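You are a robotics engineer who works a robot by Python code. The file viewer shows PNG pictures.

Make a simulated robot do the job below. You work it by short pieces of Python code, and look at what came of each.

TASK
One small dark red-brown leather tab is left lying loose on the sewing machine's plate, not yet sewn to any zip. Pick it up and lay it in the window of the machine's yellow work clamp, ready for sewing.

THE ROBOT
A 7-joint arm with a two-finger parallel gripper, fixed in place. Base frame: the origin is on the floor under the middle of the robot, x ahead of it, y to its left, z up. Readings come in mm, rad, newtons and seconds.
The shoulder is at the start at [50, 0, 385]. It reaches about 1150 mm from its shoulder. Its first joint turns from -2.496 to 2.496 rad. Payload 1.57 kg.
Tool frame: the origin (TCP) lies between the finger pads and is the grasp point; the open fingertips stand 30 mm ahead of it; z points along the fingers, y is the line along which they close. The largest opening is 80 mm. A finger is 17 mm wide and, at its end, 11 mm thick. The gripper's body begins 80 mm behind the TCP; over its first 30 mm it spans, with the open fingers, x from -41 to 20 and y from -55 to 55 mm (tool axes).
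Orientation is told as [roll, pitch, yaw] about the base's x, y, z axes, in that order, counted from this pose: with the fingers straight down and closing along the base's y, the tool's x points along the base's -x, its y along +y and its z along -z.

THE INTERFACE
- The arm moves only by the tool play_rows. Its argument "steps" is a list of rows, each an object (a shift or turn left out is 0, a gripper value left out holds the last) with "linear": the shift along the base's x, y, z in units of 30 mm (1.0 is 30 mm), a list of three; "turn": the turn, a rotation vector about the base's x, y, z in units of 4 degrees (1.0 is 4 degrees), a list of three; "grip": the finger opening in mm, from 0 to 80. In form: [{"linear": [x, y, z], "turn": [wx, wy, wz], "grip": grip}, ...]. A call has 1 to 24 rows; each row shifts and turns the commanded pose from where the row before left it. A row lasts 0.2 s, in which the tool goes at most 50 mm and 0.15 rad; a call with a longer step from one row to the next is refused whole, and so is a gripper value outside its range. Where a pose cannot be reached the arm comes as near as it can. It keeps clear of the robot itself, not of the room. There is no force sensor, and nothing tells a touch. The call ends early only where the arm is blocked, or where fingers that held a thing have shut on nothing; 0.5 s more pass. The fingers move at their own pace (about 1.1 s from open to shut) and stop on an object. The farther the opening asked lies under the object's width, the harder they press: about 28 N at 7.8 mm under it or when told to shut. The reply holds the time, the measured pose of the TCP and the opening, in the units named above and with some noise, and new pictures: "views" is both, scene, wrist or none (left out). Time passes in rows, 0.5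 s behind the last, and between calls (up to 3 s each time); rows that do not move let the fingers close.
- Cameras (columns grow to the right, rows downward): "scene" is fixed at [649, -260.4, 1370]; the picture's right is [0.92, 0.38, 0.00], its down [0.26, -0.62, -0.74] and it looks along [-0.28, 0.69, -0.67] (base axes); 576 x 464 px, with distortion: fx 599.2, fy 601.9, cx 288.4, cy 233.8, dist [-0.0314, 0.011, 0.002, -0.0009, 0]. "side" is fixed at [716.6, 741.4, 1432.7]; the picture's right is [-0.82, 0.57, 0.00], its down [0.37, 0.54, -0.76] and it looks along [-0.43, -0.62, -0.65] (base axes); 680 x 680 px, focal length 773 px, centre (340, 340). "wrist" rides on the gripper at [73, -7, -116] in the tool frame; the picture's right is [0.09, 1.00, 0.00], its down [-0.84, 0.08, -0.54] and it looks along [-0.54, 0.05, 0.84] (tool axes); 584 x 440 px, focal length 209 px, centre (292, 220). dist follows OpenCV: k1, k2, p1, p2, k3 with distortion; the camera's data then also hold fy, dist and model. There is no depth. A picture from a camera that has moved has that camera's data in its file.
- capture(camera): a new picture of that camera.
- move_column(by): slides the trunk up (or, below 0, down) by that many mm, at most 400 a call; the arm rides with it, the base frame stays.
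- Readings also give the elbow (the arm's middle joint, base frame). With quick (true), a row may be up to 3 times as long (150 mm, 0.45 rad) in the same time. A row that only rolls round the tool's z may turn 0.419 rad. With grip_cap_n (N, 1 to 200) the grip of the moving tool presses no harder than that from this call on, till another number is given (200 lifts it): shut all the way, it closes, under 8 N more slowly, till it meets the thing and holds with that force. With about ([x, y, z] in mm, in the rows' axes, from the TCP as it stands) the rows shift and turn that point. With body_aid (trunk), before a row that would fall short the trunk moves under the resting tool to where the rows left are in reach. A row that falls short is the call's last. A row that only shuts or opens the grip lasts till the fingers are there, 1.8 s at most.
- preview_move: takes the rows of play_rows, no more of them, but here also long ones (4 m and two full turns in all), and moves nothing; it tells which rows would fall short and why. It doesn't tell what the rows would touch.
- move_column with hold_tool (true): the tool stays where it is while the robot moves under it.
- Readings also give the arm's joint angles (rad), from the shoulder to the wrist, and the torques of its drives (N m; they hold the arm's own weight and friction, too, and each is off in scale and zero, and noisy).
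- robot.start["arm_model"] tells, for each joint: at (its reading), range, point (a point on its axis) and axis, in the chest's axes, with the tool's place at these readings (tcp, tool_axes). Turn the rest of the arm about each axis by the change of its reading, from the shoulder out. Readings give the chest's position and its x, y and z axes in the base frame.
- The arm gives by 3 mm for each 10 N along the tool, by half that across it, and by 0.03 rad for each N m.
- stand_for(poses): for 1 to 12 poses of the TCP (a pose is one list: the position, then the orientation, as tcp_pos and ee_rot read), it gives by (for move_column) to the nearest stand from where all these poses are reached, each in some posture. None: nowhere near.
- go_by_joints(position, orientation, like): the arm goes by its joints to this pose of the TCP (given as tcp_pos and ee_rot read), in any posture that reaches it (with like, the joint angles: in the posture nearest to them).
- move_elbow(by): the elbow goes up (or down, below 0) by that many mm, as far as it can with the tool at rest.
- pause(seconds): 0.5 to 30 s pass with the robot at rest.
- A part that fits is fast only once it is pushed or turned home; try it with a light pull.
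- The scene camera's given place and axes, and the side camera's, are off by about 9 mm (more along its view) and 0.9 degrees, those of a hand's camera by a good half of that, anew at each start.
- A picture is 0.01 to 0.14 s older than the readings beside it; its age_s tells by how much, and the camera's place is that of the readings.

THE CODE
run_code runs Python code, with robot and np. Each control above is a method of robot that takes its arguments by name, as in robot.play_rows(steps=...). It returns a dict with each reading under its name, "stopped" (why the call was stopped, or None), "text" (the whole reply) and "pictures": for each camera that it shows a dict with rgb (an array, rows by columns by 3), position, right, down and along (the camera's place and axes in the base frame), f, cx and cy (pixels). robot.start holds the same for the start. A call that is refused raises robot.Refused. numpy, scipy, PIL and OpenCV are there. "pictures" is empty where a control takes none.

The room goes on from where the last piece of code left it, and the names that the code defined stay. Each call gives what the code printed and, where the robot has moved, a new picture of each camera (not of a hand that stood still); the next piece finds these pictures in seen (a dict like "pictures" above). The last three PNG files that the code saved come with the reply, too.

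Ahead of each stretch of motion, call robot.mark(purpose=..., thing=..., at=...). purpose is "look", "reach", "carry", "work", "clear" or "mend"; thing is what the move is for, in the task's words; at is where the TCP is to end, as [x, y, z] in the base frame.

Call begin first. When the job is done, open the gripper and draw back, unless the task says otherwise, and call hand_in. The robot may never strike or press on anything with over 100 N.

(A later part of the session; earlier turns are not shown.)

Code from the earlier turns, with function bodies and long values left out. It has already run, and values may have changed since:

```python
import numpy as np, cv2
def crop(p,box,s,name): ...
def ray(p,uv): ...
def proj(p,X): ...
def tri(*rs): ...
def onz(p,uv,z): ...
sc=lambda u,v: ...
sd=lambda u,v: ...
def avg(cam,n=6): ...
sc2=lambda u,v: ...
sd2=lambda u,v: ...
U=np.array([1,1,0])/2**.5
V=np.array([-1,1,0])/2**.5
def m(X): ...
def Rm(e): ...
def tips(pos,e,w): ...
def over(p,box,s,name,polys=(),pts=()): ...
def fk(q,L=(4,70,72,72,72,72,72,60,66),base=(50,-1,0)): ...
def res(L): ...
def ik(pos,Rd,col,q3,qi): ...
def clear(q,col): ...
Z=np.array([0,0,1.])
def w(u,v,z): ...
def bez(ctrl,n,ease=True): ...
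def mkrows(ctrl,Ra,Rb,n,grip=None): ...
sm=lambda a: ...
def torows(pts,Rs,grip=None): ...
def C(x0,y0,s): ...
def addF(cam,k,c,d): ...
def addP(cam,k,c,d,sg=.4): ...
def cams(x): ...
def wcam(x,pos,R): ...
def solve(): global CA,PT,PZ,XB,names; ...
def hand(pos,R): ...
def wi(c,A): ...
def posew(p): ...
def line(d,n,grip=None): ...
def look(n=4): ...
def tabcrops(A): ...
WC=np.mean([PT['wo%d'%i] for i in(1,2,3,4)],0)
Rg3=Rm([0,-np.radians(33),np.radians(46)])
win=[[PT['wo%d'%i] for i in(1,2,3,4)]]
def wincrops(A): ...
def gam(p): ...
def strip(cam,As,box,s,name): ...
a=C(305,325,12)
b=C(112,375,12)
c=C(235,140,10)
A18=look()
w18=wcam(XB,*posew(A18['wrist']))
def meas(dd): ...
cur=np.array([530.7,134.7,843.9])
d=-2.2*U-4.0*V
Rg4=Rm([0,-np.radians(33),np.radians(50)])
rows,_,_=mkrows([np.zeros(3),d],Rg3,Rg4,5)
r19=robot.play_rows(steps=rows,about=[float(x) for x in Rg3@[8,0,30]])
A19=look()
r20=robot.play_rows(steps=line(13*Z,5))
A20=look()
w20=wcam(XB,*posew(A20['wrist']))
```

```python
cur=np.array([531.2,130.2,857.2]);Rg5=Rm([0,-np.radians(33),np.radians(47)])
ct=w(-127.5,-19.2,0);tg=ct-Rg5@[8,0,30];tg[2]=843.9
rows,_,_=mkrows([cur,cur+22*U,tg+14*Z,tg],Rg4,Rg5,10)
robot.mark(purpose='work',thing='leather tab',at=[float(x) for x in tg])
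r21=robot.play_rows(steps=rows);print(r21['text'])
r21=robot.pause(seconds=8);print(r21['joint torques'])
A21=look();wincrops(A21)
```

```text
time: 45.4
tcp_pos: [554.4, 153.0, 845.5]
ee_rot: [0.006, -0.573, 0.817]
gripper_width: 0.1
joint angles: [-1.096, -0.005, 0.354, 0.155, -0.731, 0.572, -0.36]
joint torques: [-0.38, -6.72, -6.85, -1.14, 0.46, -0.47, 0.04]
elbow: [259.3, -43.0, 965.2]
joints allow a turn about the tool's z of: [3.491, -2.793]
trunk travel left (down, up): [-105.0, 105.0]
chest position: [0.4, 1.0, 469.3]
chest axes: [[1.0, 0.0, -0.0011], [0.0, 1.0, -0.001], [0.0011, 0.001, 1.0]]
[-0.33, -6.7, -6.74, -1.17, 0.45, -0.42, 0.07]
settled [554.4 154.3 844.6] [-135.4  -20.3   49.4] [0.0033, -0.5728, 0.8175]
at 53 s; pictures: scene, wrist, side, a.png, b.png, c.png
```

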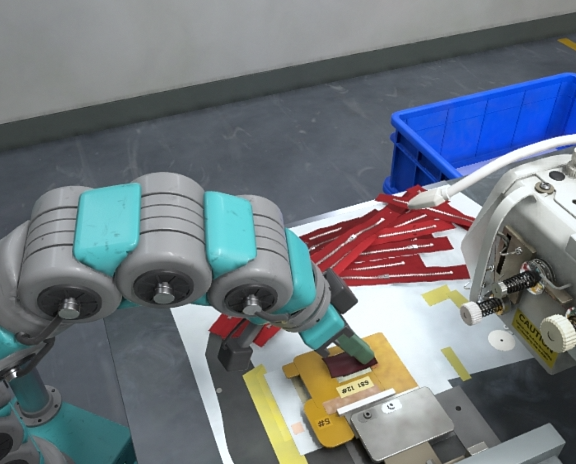

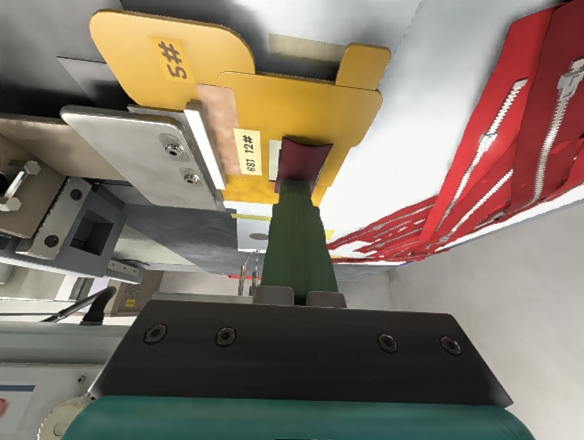

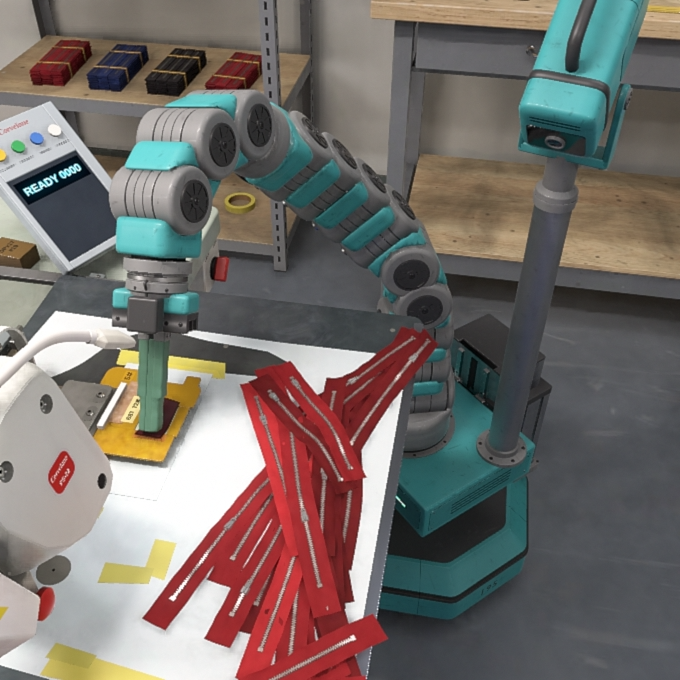

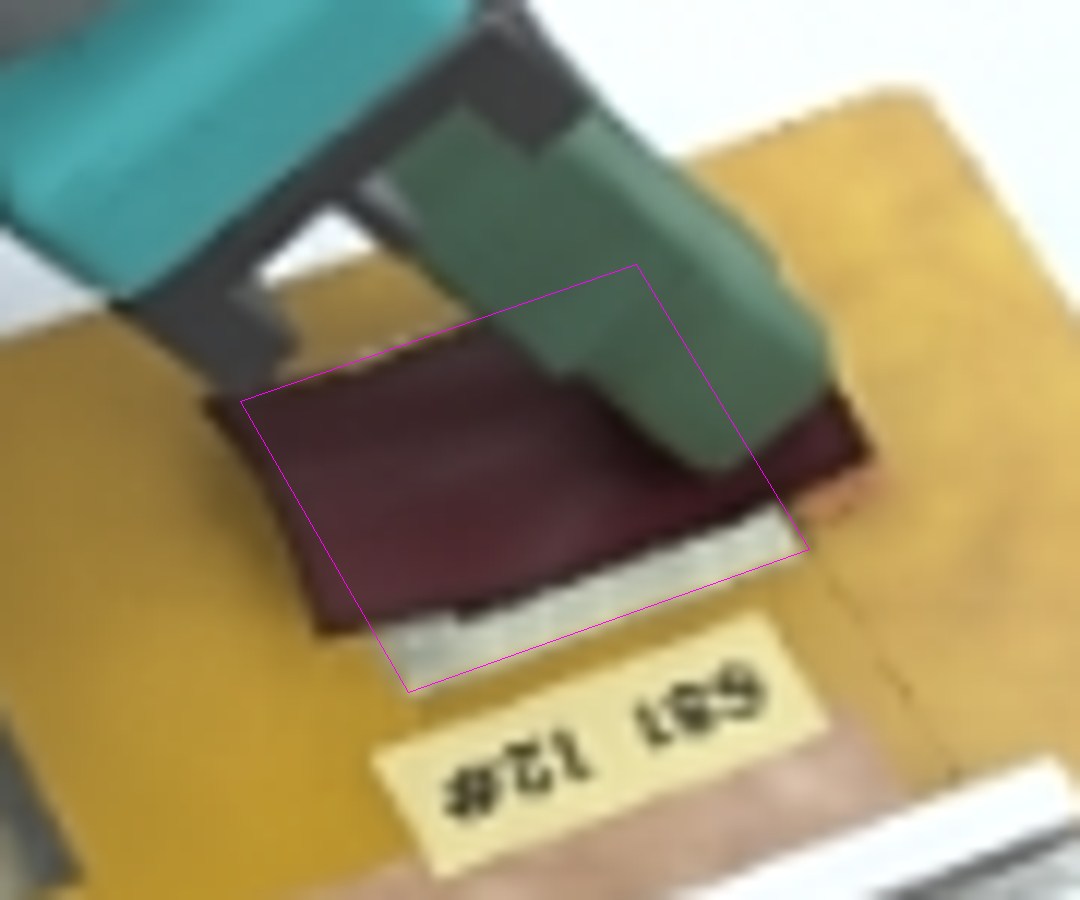

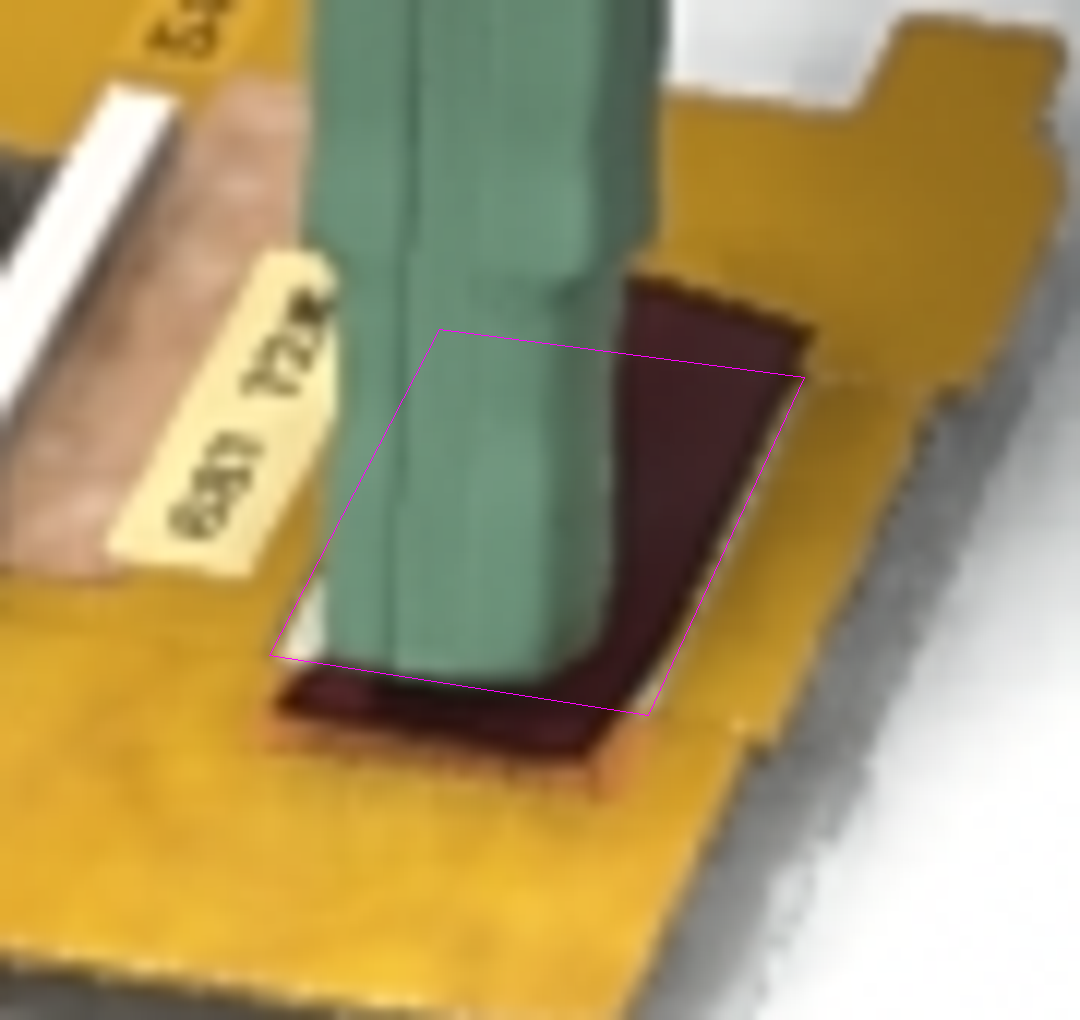

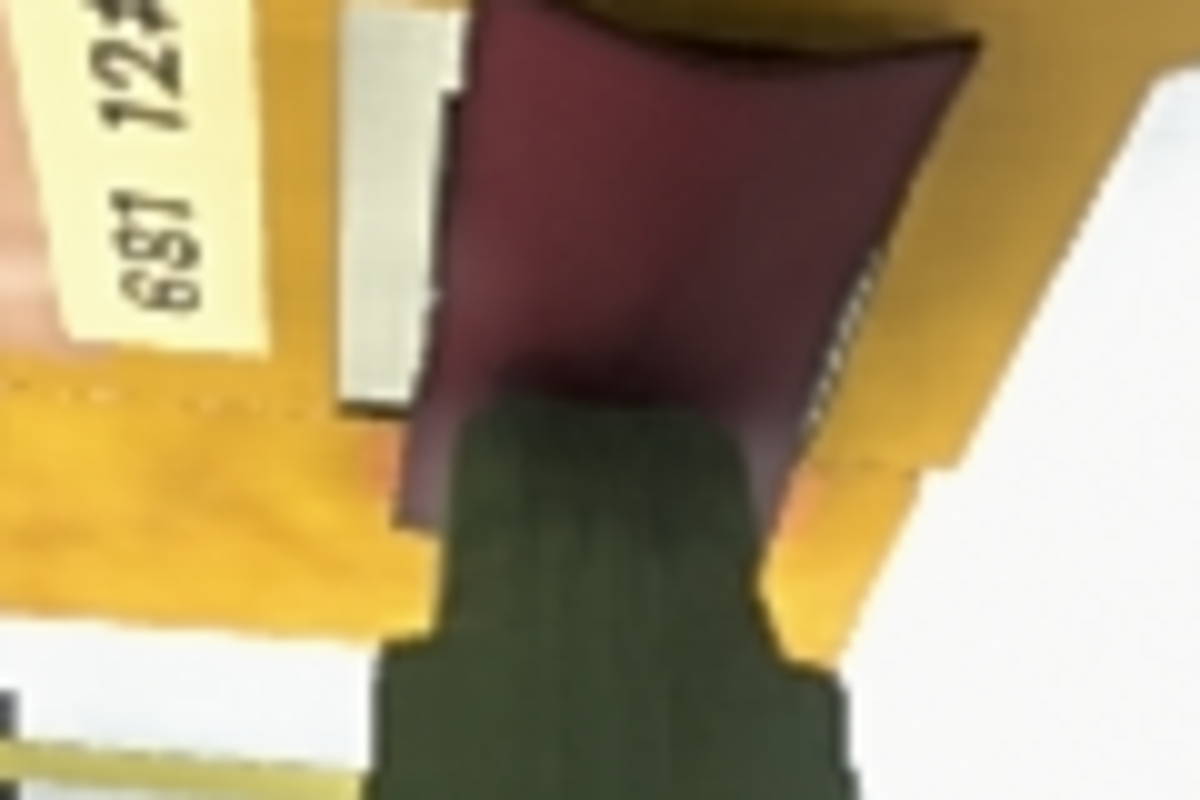

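```python
cur=np.array([554.4,153.7,845.0]);d1=-1.5*U-1.5*V+0.8*Z;d2=22*Z-12*U
Rg6=Rm([0,-np.radians(33),np.radians(48.5)])
rows1,_,_=mkrows([np.zeros(3),d1],Rg5,Rg6,2)
rows2,_,_=mkrows([np.zeros(3),12*Z,d2],Rg6,Rg6,7);rows2[4]['grip']=40
robot.mark(purpose='clear',thing='leather tab',at=[float(x) for x in cur+d1+d2])
r22=robot.play_rows(steps=rows1+rows2);print(r22['text'])
A22=look(6);wincrops(A22);crop(A22['wrist'],(235,105,355,205),10,'c.png')
```

```text
time: 55.5
tcp_pos: [544.0, 143.0, 868.0]
ee_rot: [0.003, -0.575, 0.84]
gripper_width: 40.2
joint angles: [-1.115, 0.002, 0.337, 0.124, -0.712, 0.606, -0.422]
joint torques: [-0.21, -6.12, -6.68, -1.48, 0.52, -0.55, 0.06]
elbow: [253.0, -36.6, 975.3]
joints allow a turn about the tool's z of: [3.491, -2.618]
trunk travel left (down, up): [-105.0, 105.0]
chest position: [0.4, 1.0, 469.3]
chest axes: [[1.0, 0.0, -0.001], [0.0, 1.0, -0.001], [0.001, 0.001, 1.0]]
settled [544.8 143.9 866.4] [-149.5  -20.9   71.2] [0.0015, -0.5749, 0.8425]
at 56 s; pictures: scene, wrist, side, a.png, b.png, c.png
```

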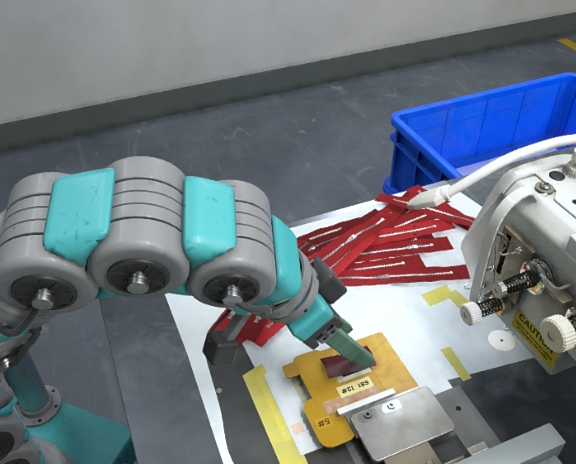

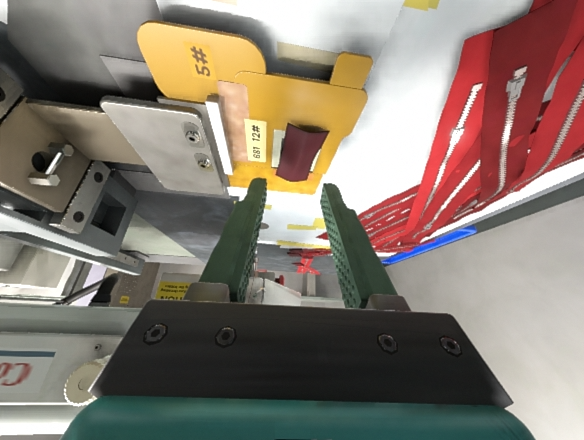

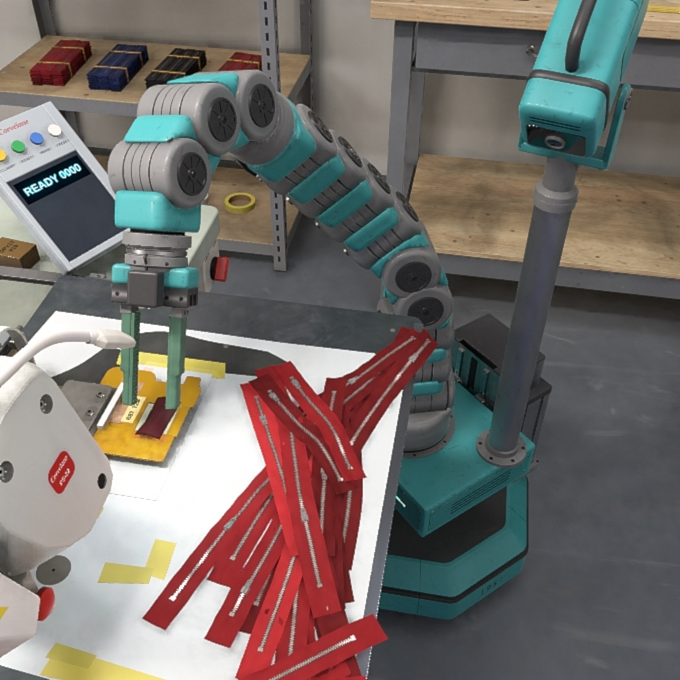

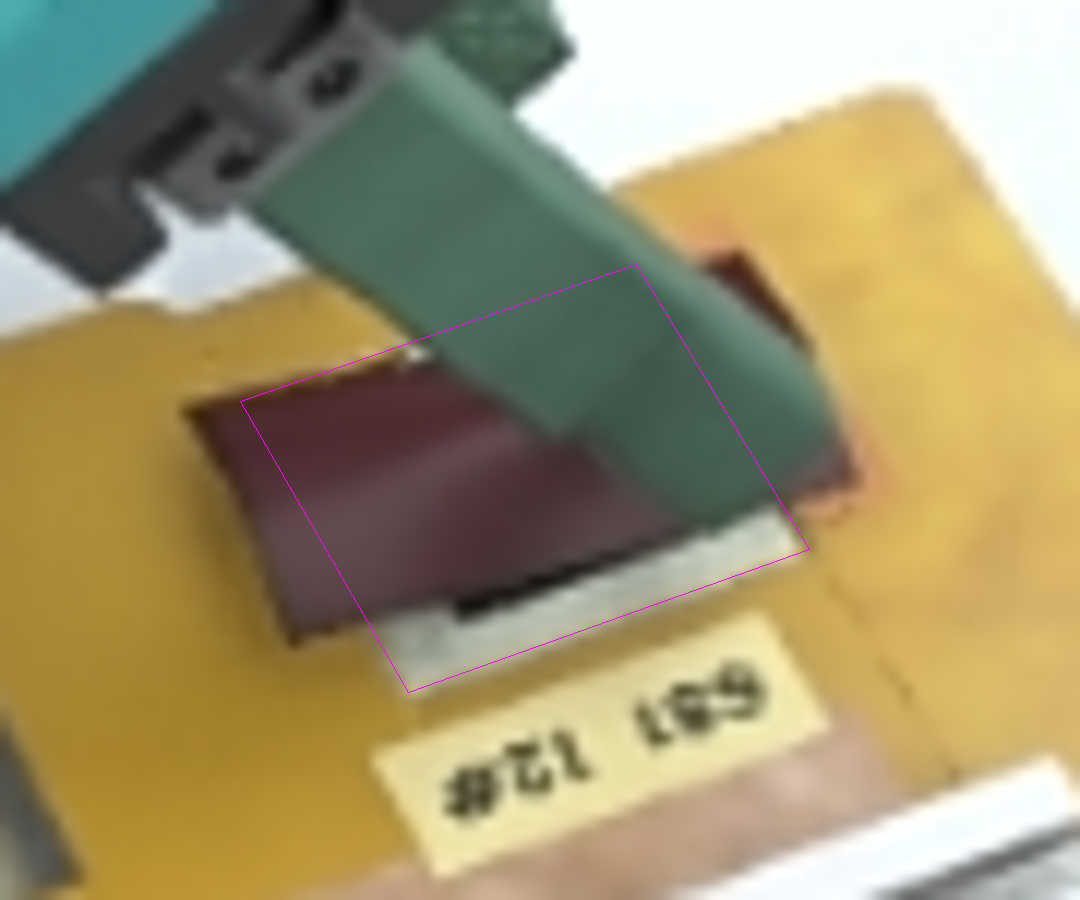

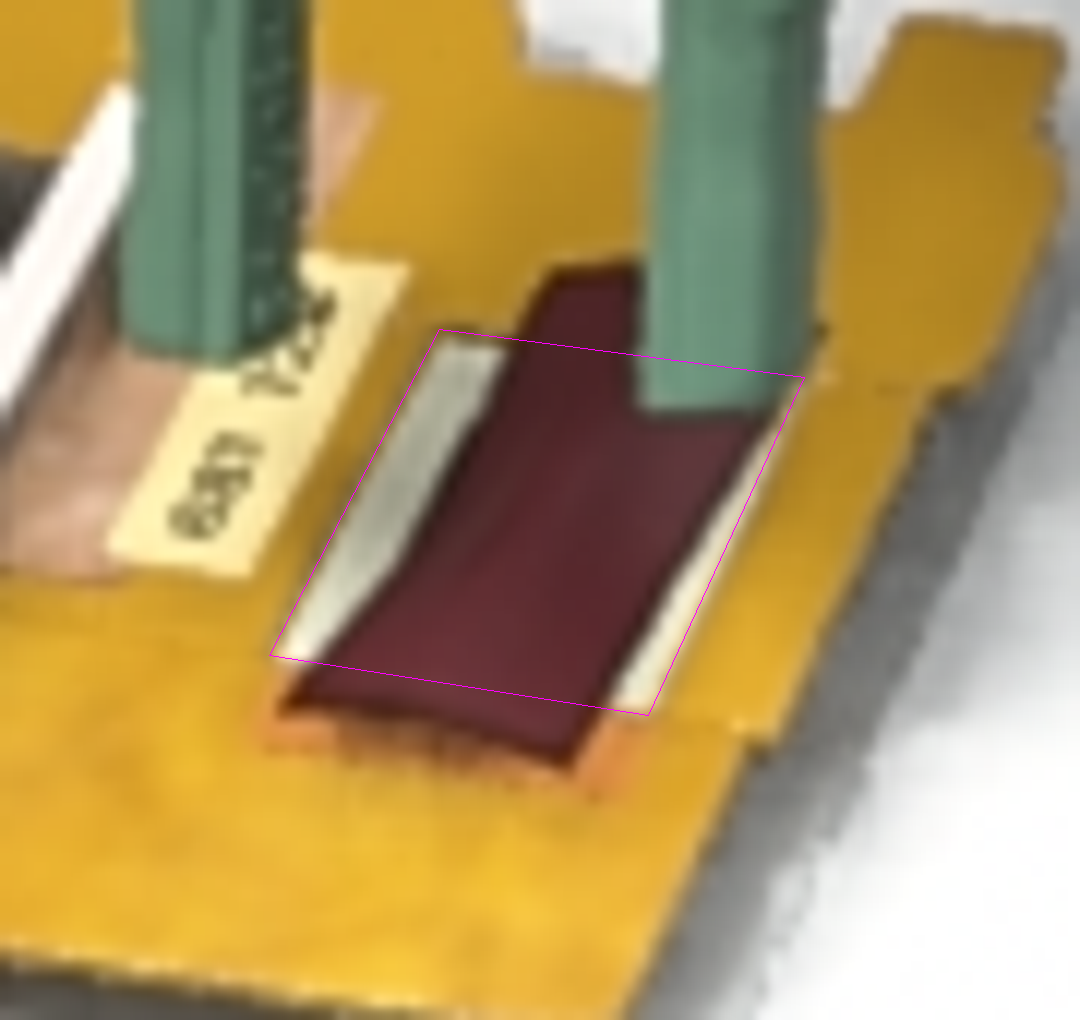

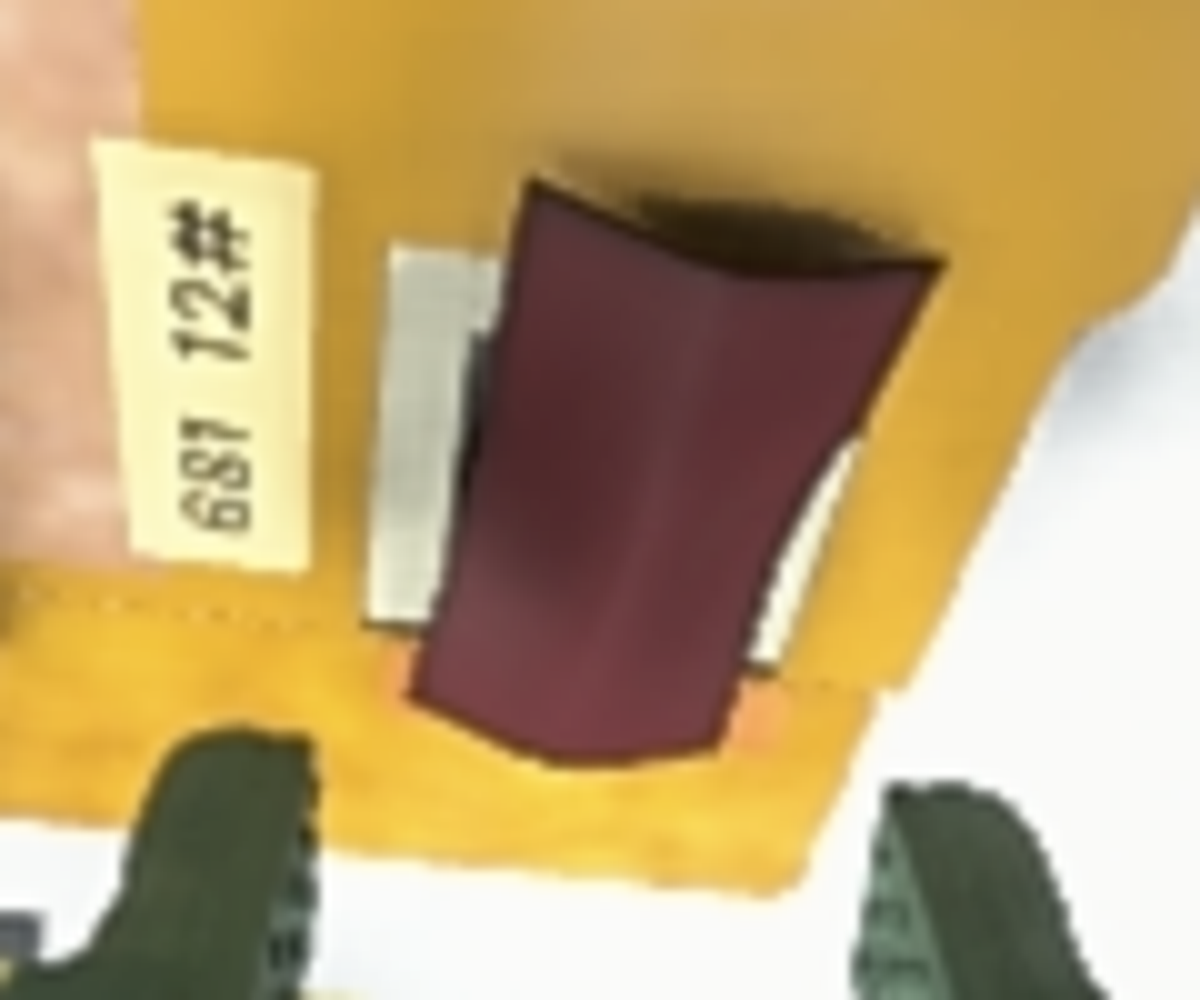

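```python
w22=wcam(XB,*posew(A22['wrist']));c2=C(235,105,10)
meas({'C':[(CA['scene'],a(738,249)),(CA['side'],b(570,770))],'D':[(CA['scene'],a(860,478)),(CA['side'],b(275,714))],
 'A':[(CA['side'],b(833,328)),(w22,c2(948,260)),(CA['scene'],a(180,409))],'B':[(CA['scene'],a(290,648)),(w22,c2(527,176)),(CA['side'],b(545,270))]})
cur=np.array([544.4,143.5,867.4])
ct=w(-161.5,-20.8,0);tg=ct-Rg3@[8,0,30];tg[2]=843.9
rows,_,_=mkrows([cur,cur-14*U,tg+16*Z,tg],Rg6,Rg3,9,46)
robot.mark(purpose='work',thing='leather tab',at=[float(x) for x in tg])
r23=robot.play_rows(steps=rows+[{},{'grip':32}]);print(r23['text'])
A23=look();wincrops(A23)
```

```text
C [-110.7   -6.3   21. ] 816.2 [0.1 0.1]
D [-112.5  -34.5   20.7] 815.8 [0.3 0.3]
A [-168.1   -2.1   20. ] 815.2 [0.2 0.4 0.4]
B [-170.   -30.6   20.2] 815.4 [0.3 0.6 0.6]
time: 58.2
tcp_pos: [529.6, 128.9, 843.9]
ee_rot: [0.003, -0.578, 0.797]
gripper_width: 32.1
joint angles: [-1.086, -0.052, 0.365, 0.201, -0.812, 0.564, -0.269]
joint torques: [-0.06, -1.82, -5.26, 0.31, 0.05, 1.21, 0.06]
elbow: [238.7, -79.8, 958.3]
joints allow a turn about the tool's z of: [3.491, -2.967]
trunk travel left (down, up): [-105.0, 105.0]
chest position: [0.0, 0.6, 470.8]
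chest axes: [[1.0, 0.0001, -0.0007], [-0.0001, 1.0, -0.0008], [0.0007, 0.0008, 1.0]]
settled [529.4 129.9 843.5] [-170.3  -19.8   48.3] [0.0028, -0.5769, 0.7969]
at 58 s; pictures: scene, wrist, side, a.png, b.png, c.png
```

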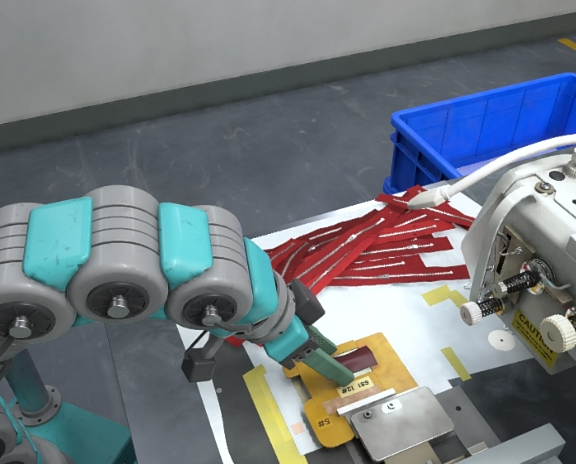

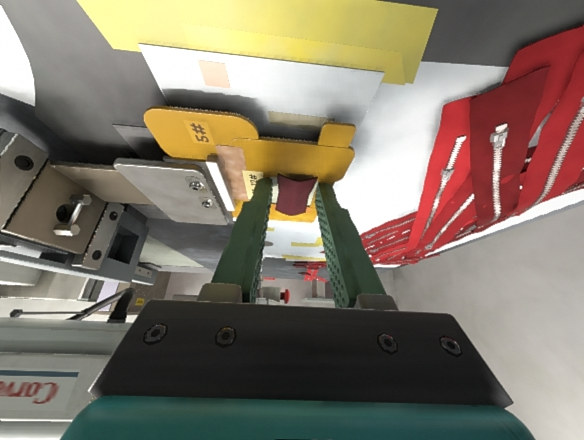

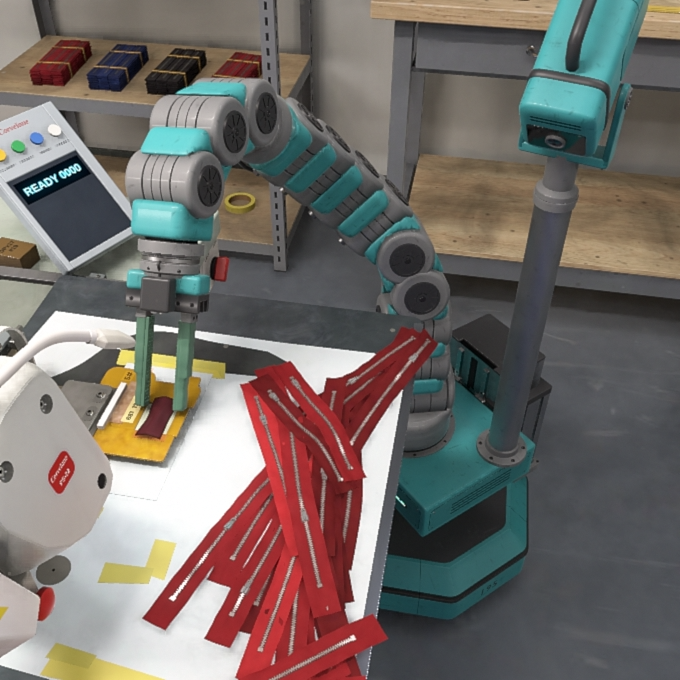

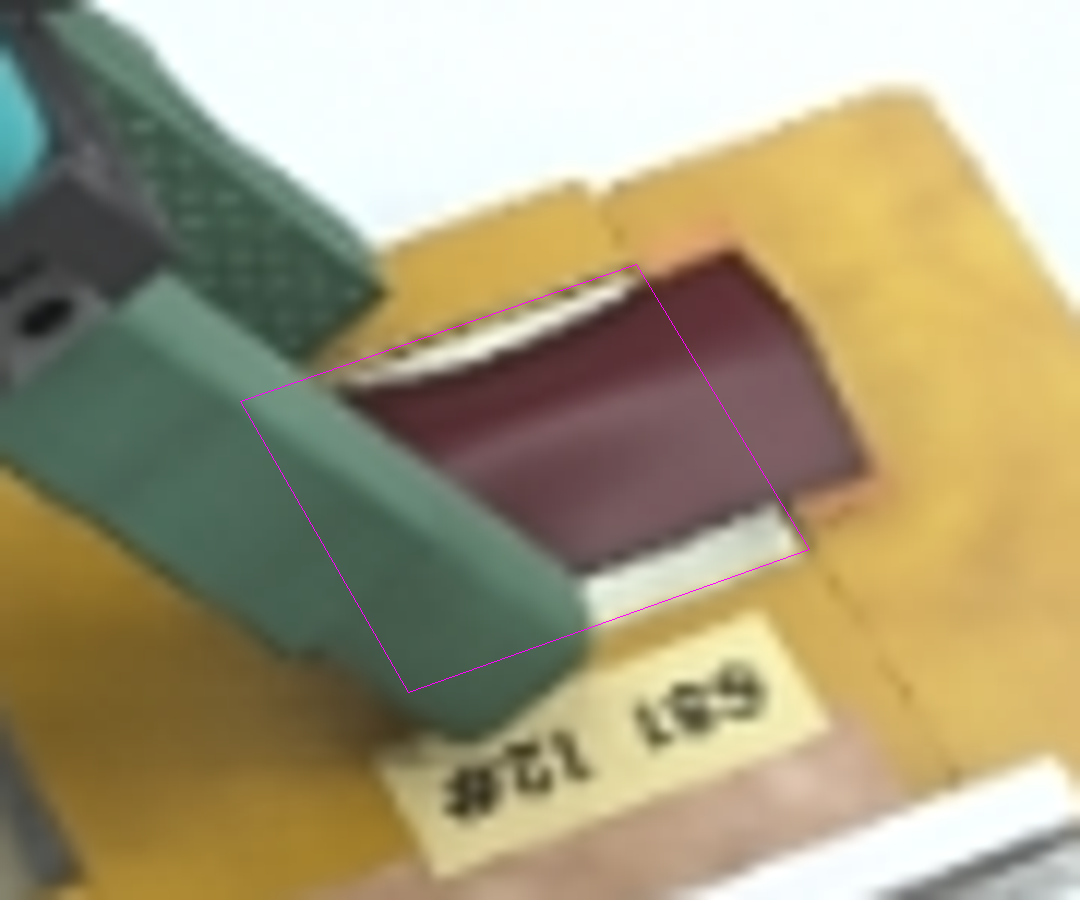

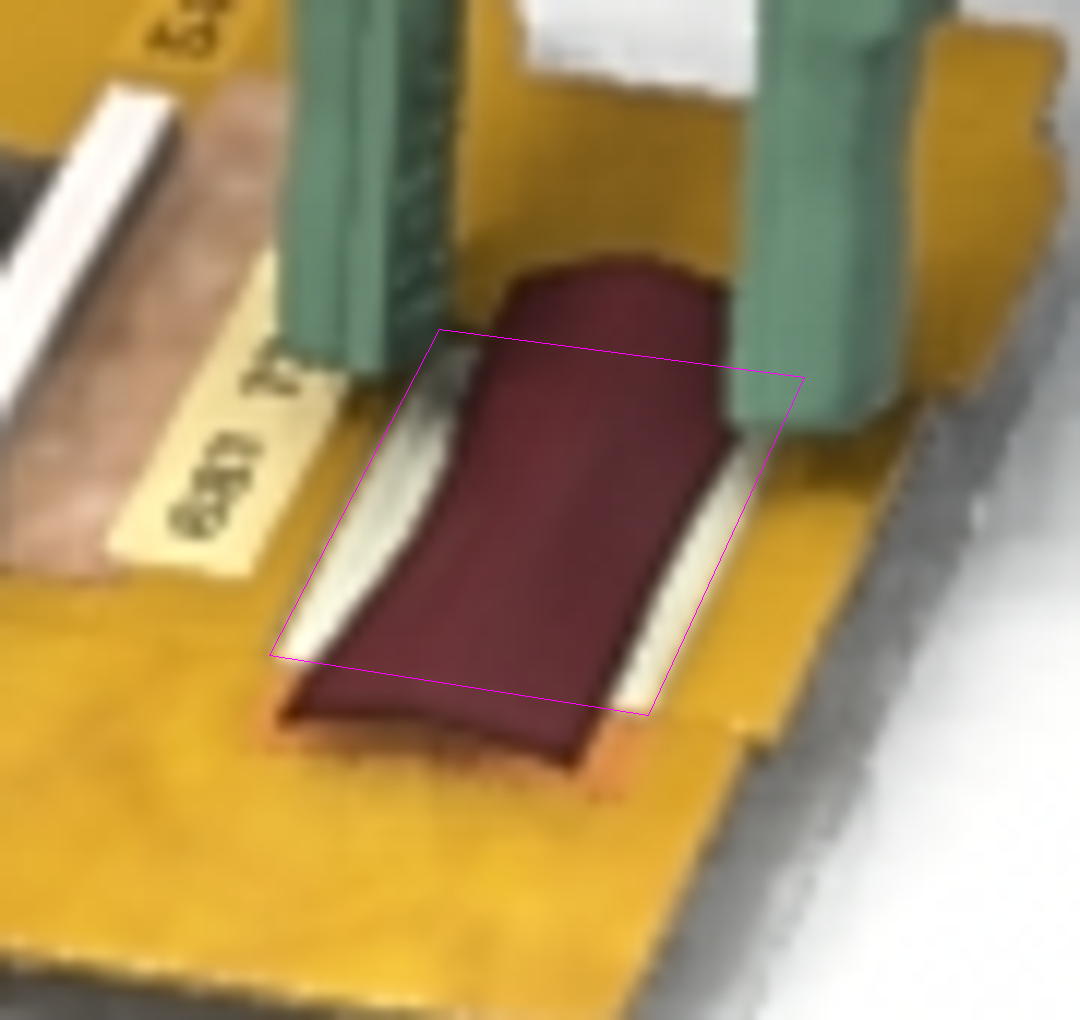

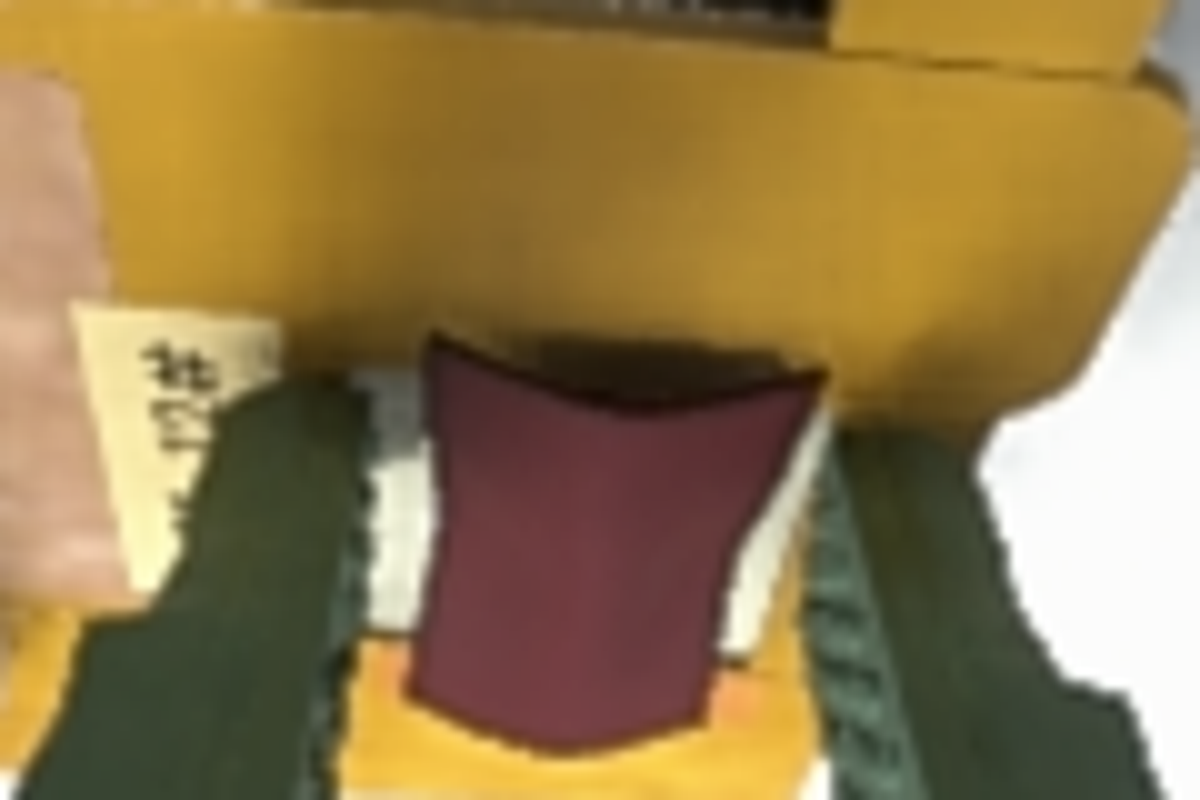

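```python
cur=np.array([529.5,129.4,843.7]);d=95*Z-65*U+15*V
rows,_,_=mkrows([np.zeros(3),30*Z,d*.7,d],Rg3,Rg3,11);rows[4]['grip']=80
rows=[{'linear':[0,0,1.0/30],'grip':44},{'linear':[0,0,.5/30]}]+rows
pv=robot.preview_move(steps=rows)['text'];print(pv)
if 'every row' in pv:
    robot.mark(purpose='clear',thing='leather tab',at=[float(x) for x in cur+d])
    r24=robot.play_rows(steps=rows);print(r24['text'])
    A24=look(6);wincrops(A24);crop(A24['wrist'],(225,100,325,190),11,'c.png')
```

```text
every row is in reach
time: 61.3
tcp_pos: [472.9, 91.9, 939.8]
ee_rot: [0.0, -0.578, 0.796]
gripper_width: 79.4
joint angles: [-0.789, 0.017, 0.216, 0.093, -0.386, 0.688, -0.459]
joint torques: [-0.58, -6.41, -4.49, -1.31, 0.55, -0.51, 0.07]
elbow: [191.4, -48.1, 1011.1]
joints allow a turn about the tool's z of: [3.491, -2.443]
trunk travel left (down, up): [-105.0, 105.0]
chest position: [0.2, 0.4, 468.7]
chest axes: [[1.0, 0.0002, -0.0007], [-0.0002, 1.0, -0.0009], [0.0007, 0.0009, 1.0]]
settled [473.5  92.7 940.5] [-236.2   -6.6  145.3] [0.0029, -0.5771, 0.7949]
at 61 s; pictures: scene, wrist, side, a.png, b.png, c.png
```

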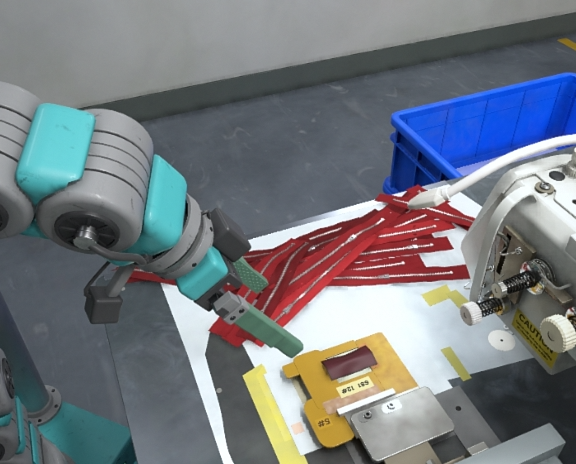

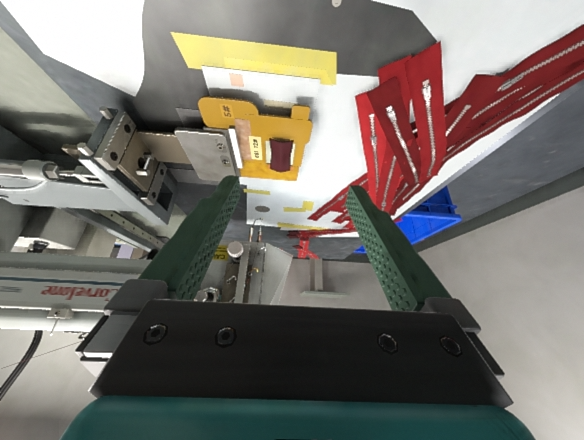

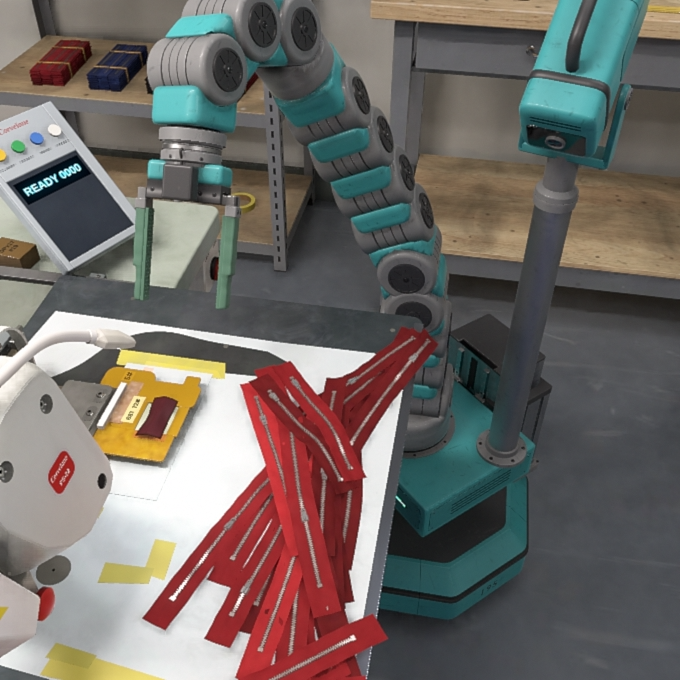

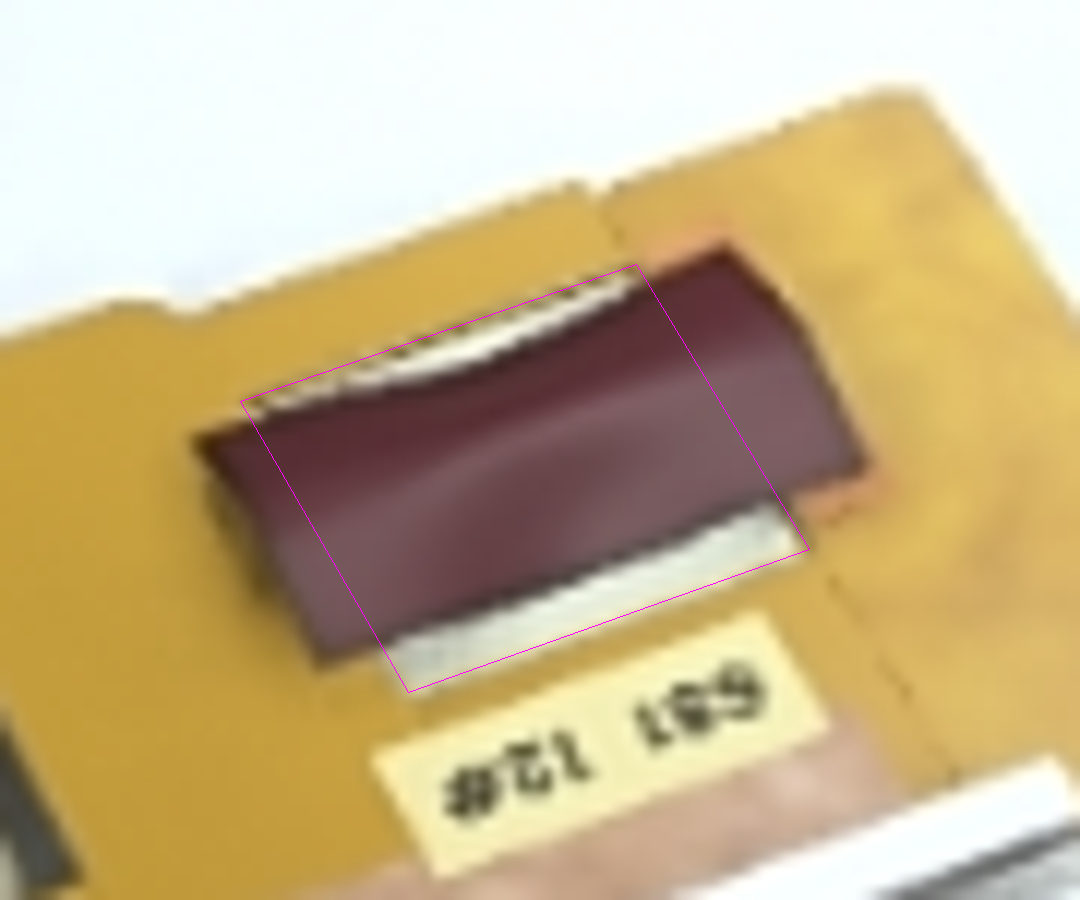

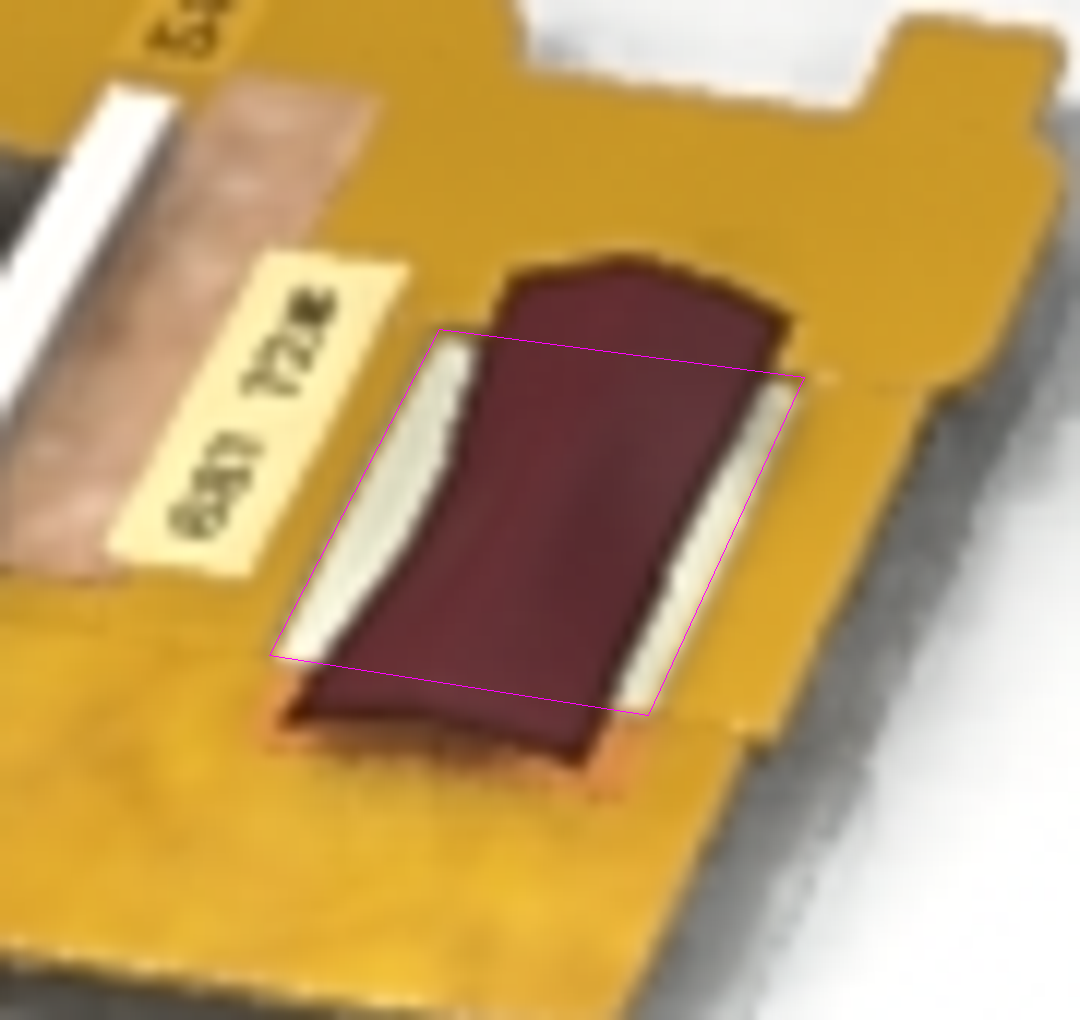

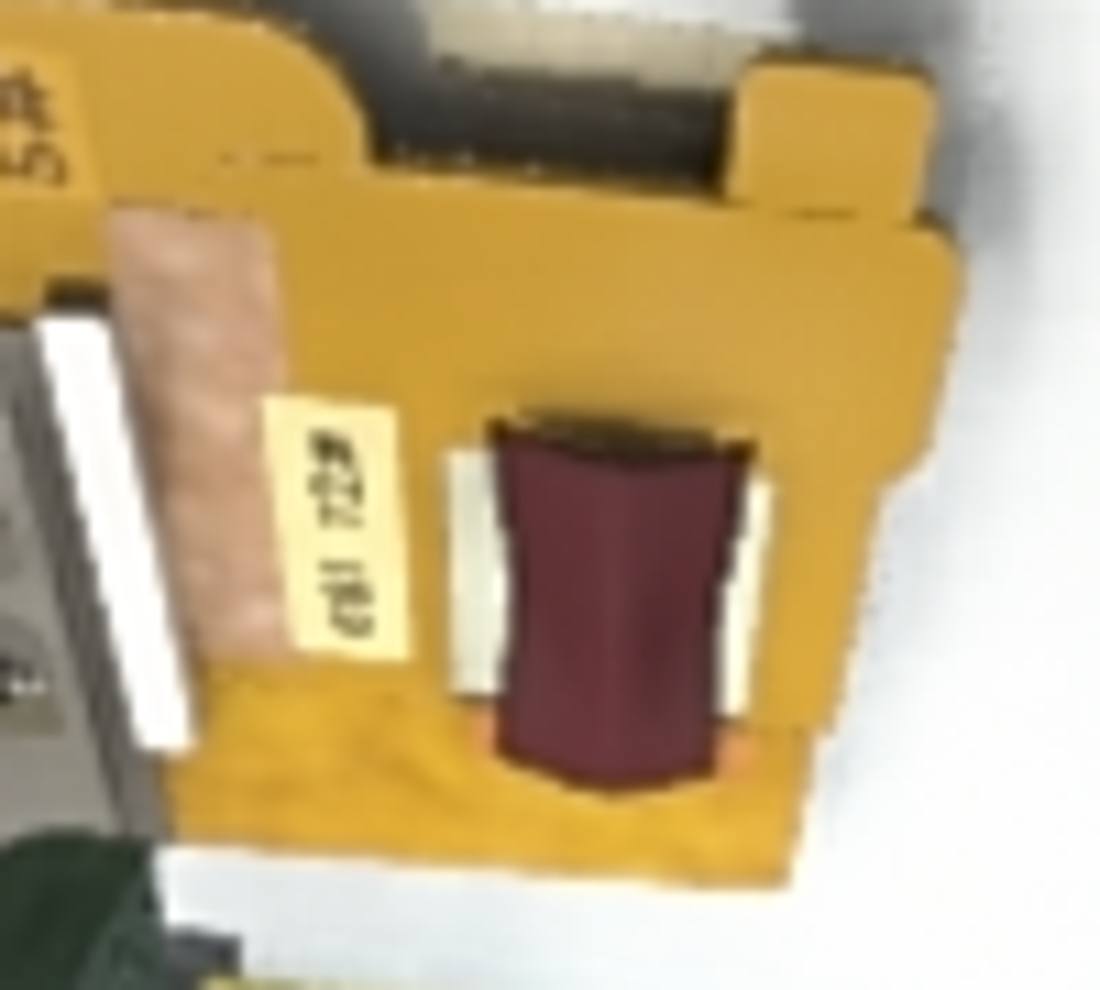

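```python
meas({'C':[(CA['scene'],a(726,242)),(CA['side'],b(582,772))],'D':[(CA['scene'],a(872,468)),(CA['side'],b(277,725))],'farridge':[(CA['scene'],a(806,328)),(CA['side'],b(425,717))],
 'A':[(CA['side'],b(795,318)),(CA['scene'],a(190,438))],'B':[(CA['scene'],a(317,672)),(CA['side'],b(510,273))],'nearridge':[(CA['scene'],a(264,528)),(CA['side'],b(640,255))]})
print('window centre',m(WC))
```

```text
C [-111.1   -5.2   20.7] 815.9 [0.4 0.4]
D [-111.   -33.9   20.8] 816.0 [0.1 0.1]
farridge [-110.9  -19.5   24.8] 820.0 [0.1 0.1]
A [-168.3   -5.8   20.6] 815.7 [0.3 0.3]
B [-168.6  -34.    20.7] 815.9 [0.1 0.1]
nearridge [-168.3  -20.6   25.7] 820.9 [0.3 0.3]
window centre [-140.9  -20.6   19.3]
at 61 s; pictures: none, as the robot has not moved
```

Request:
hand_in()

```text
Handed in.
```

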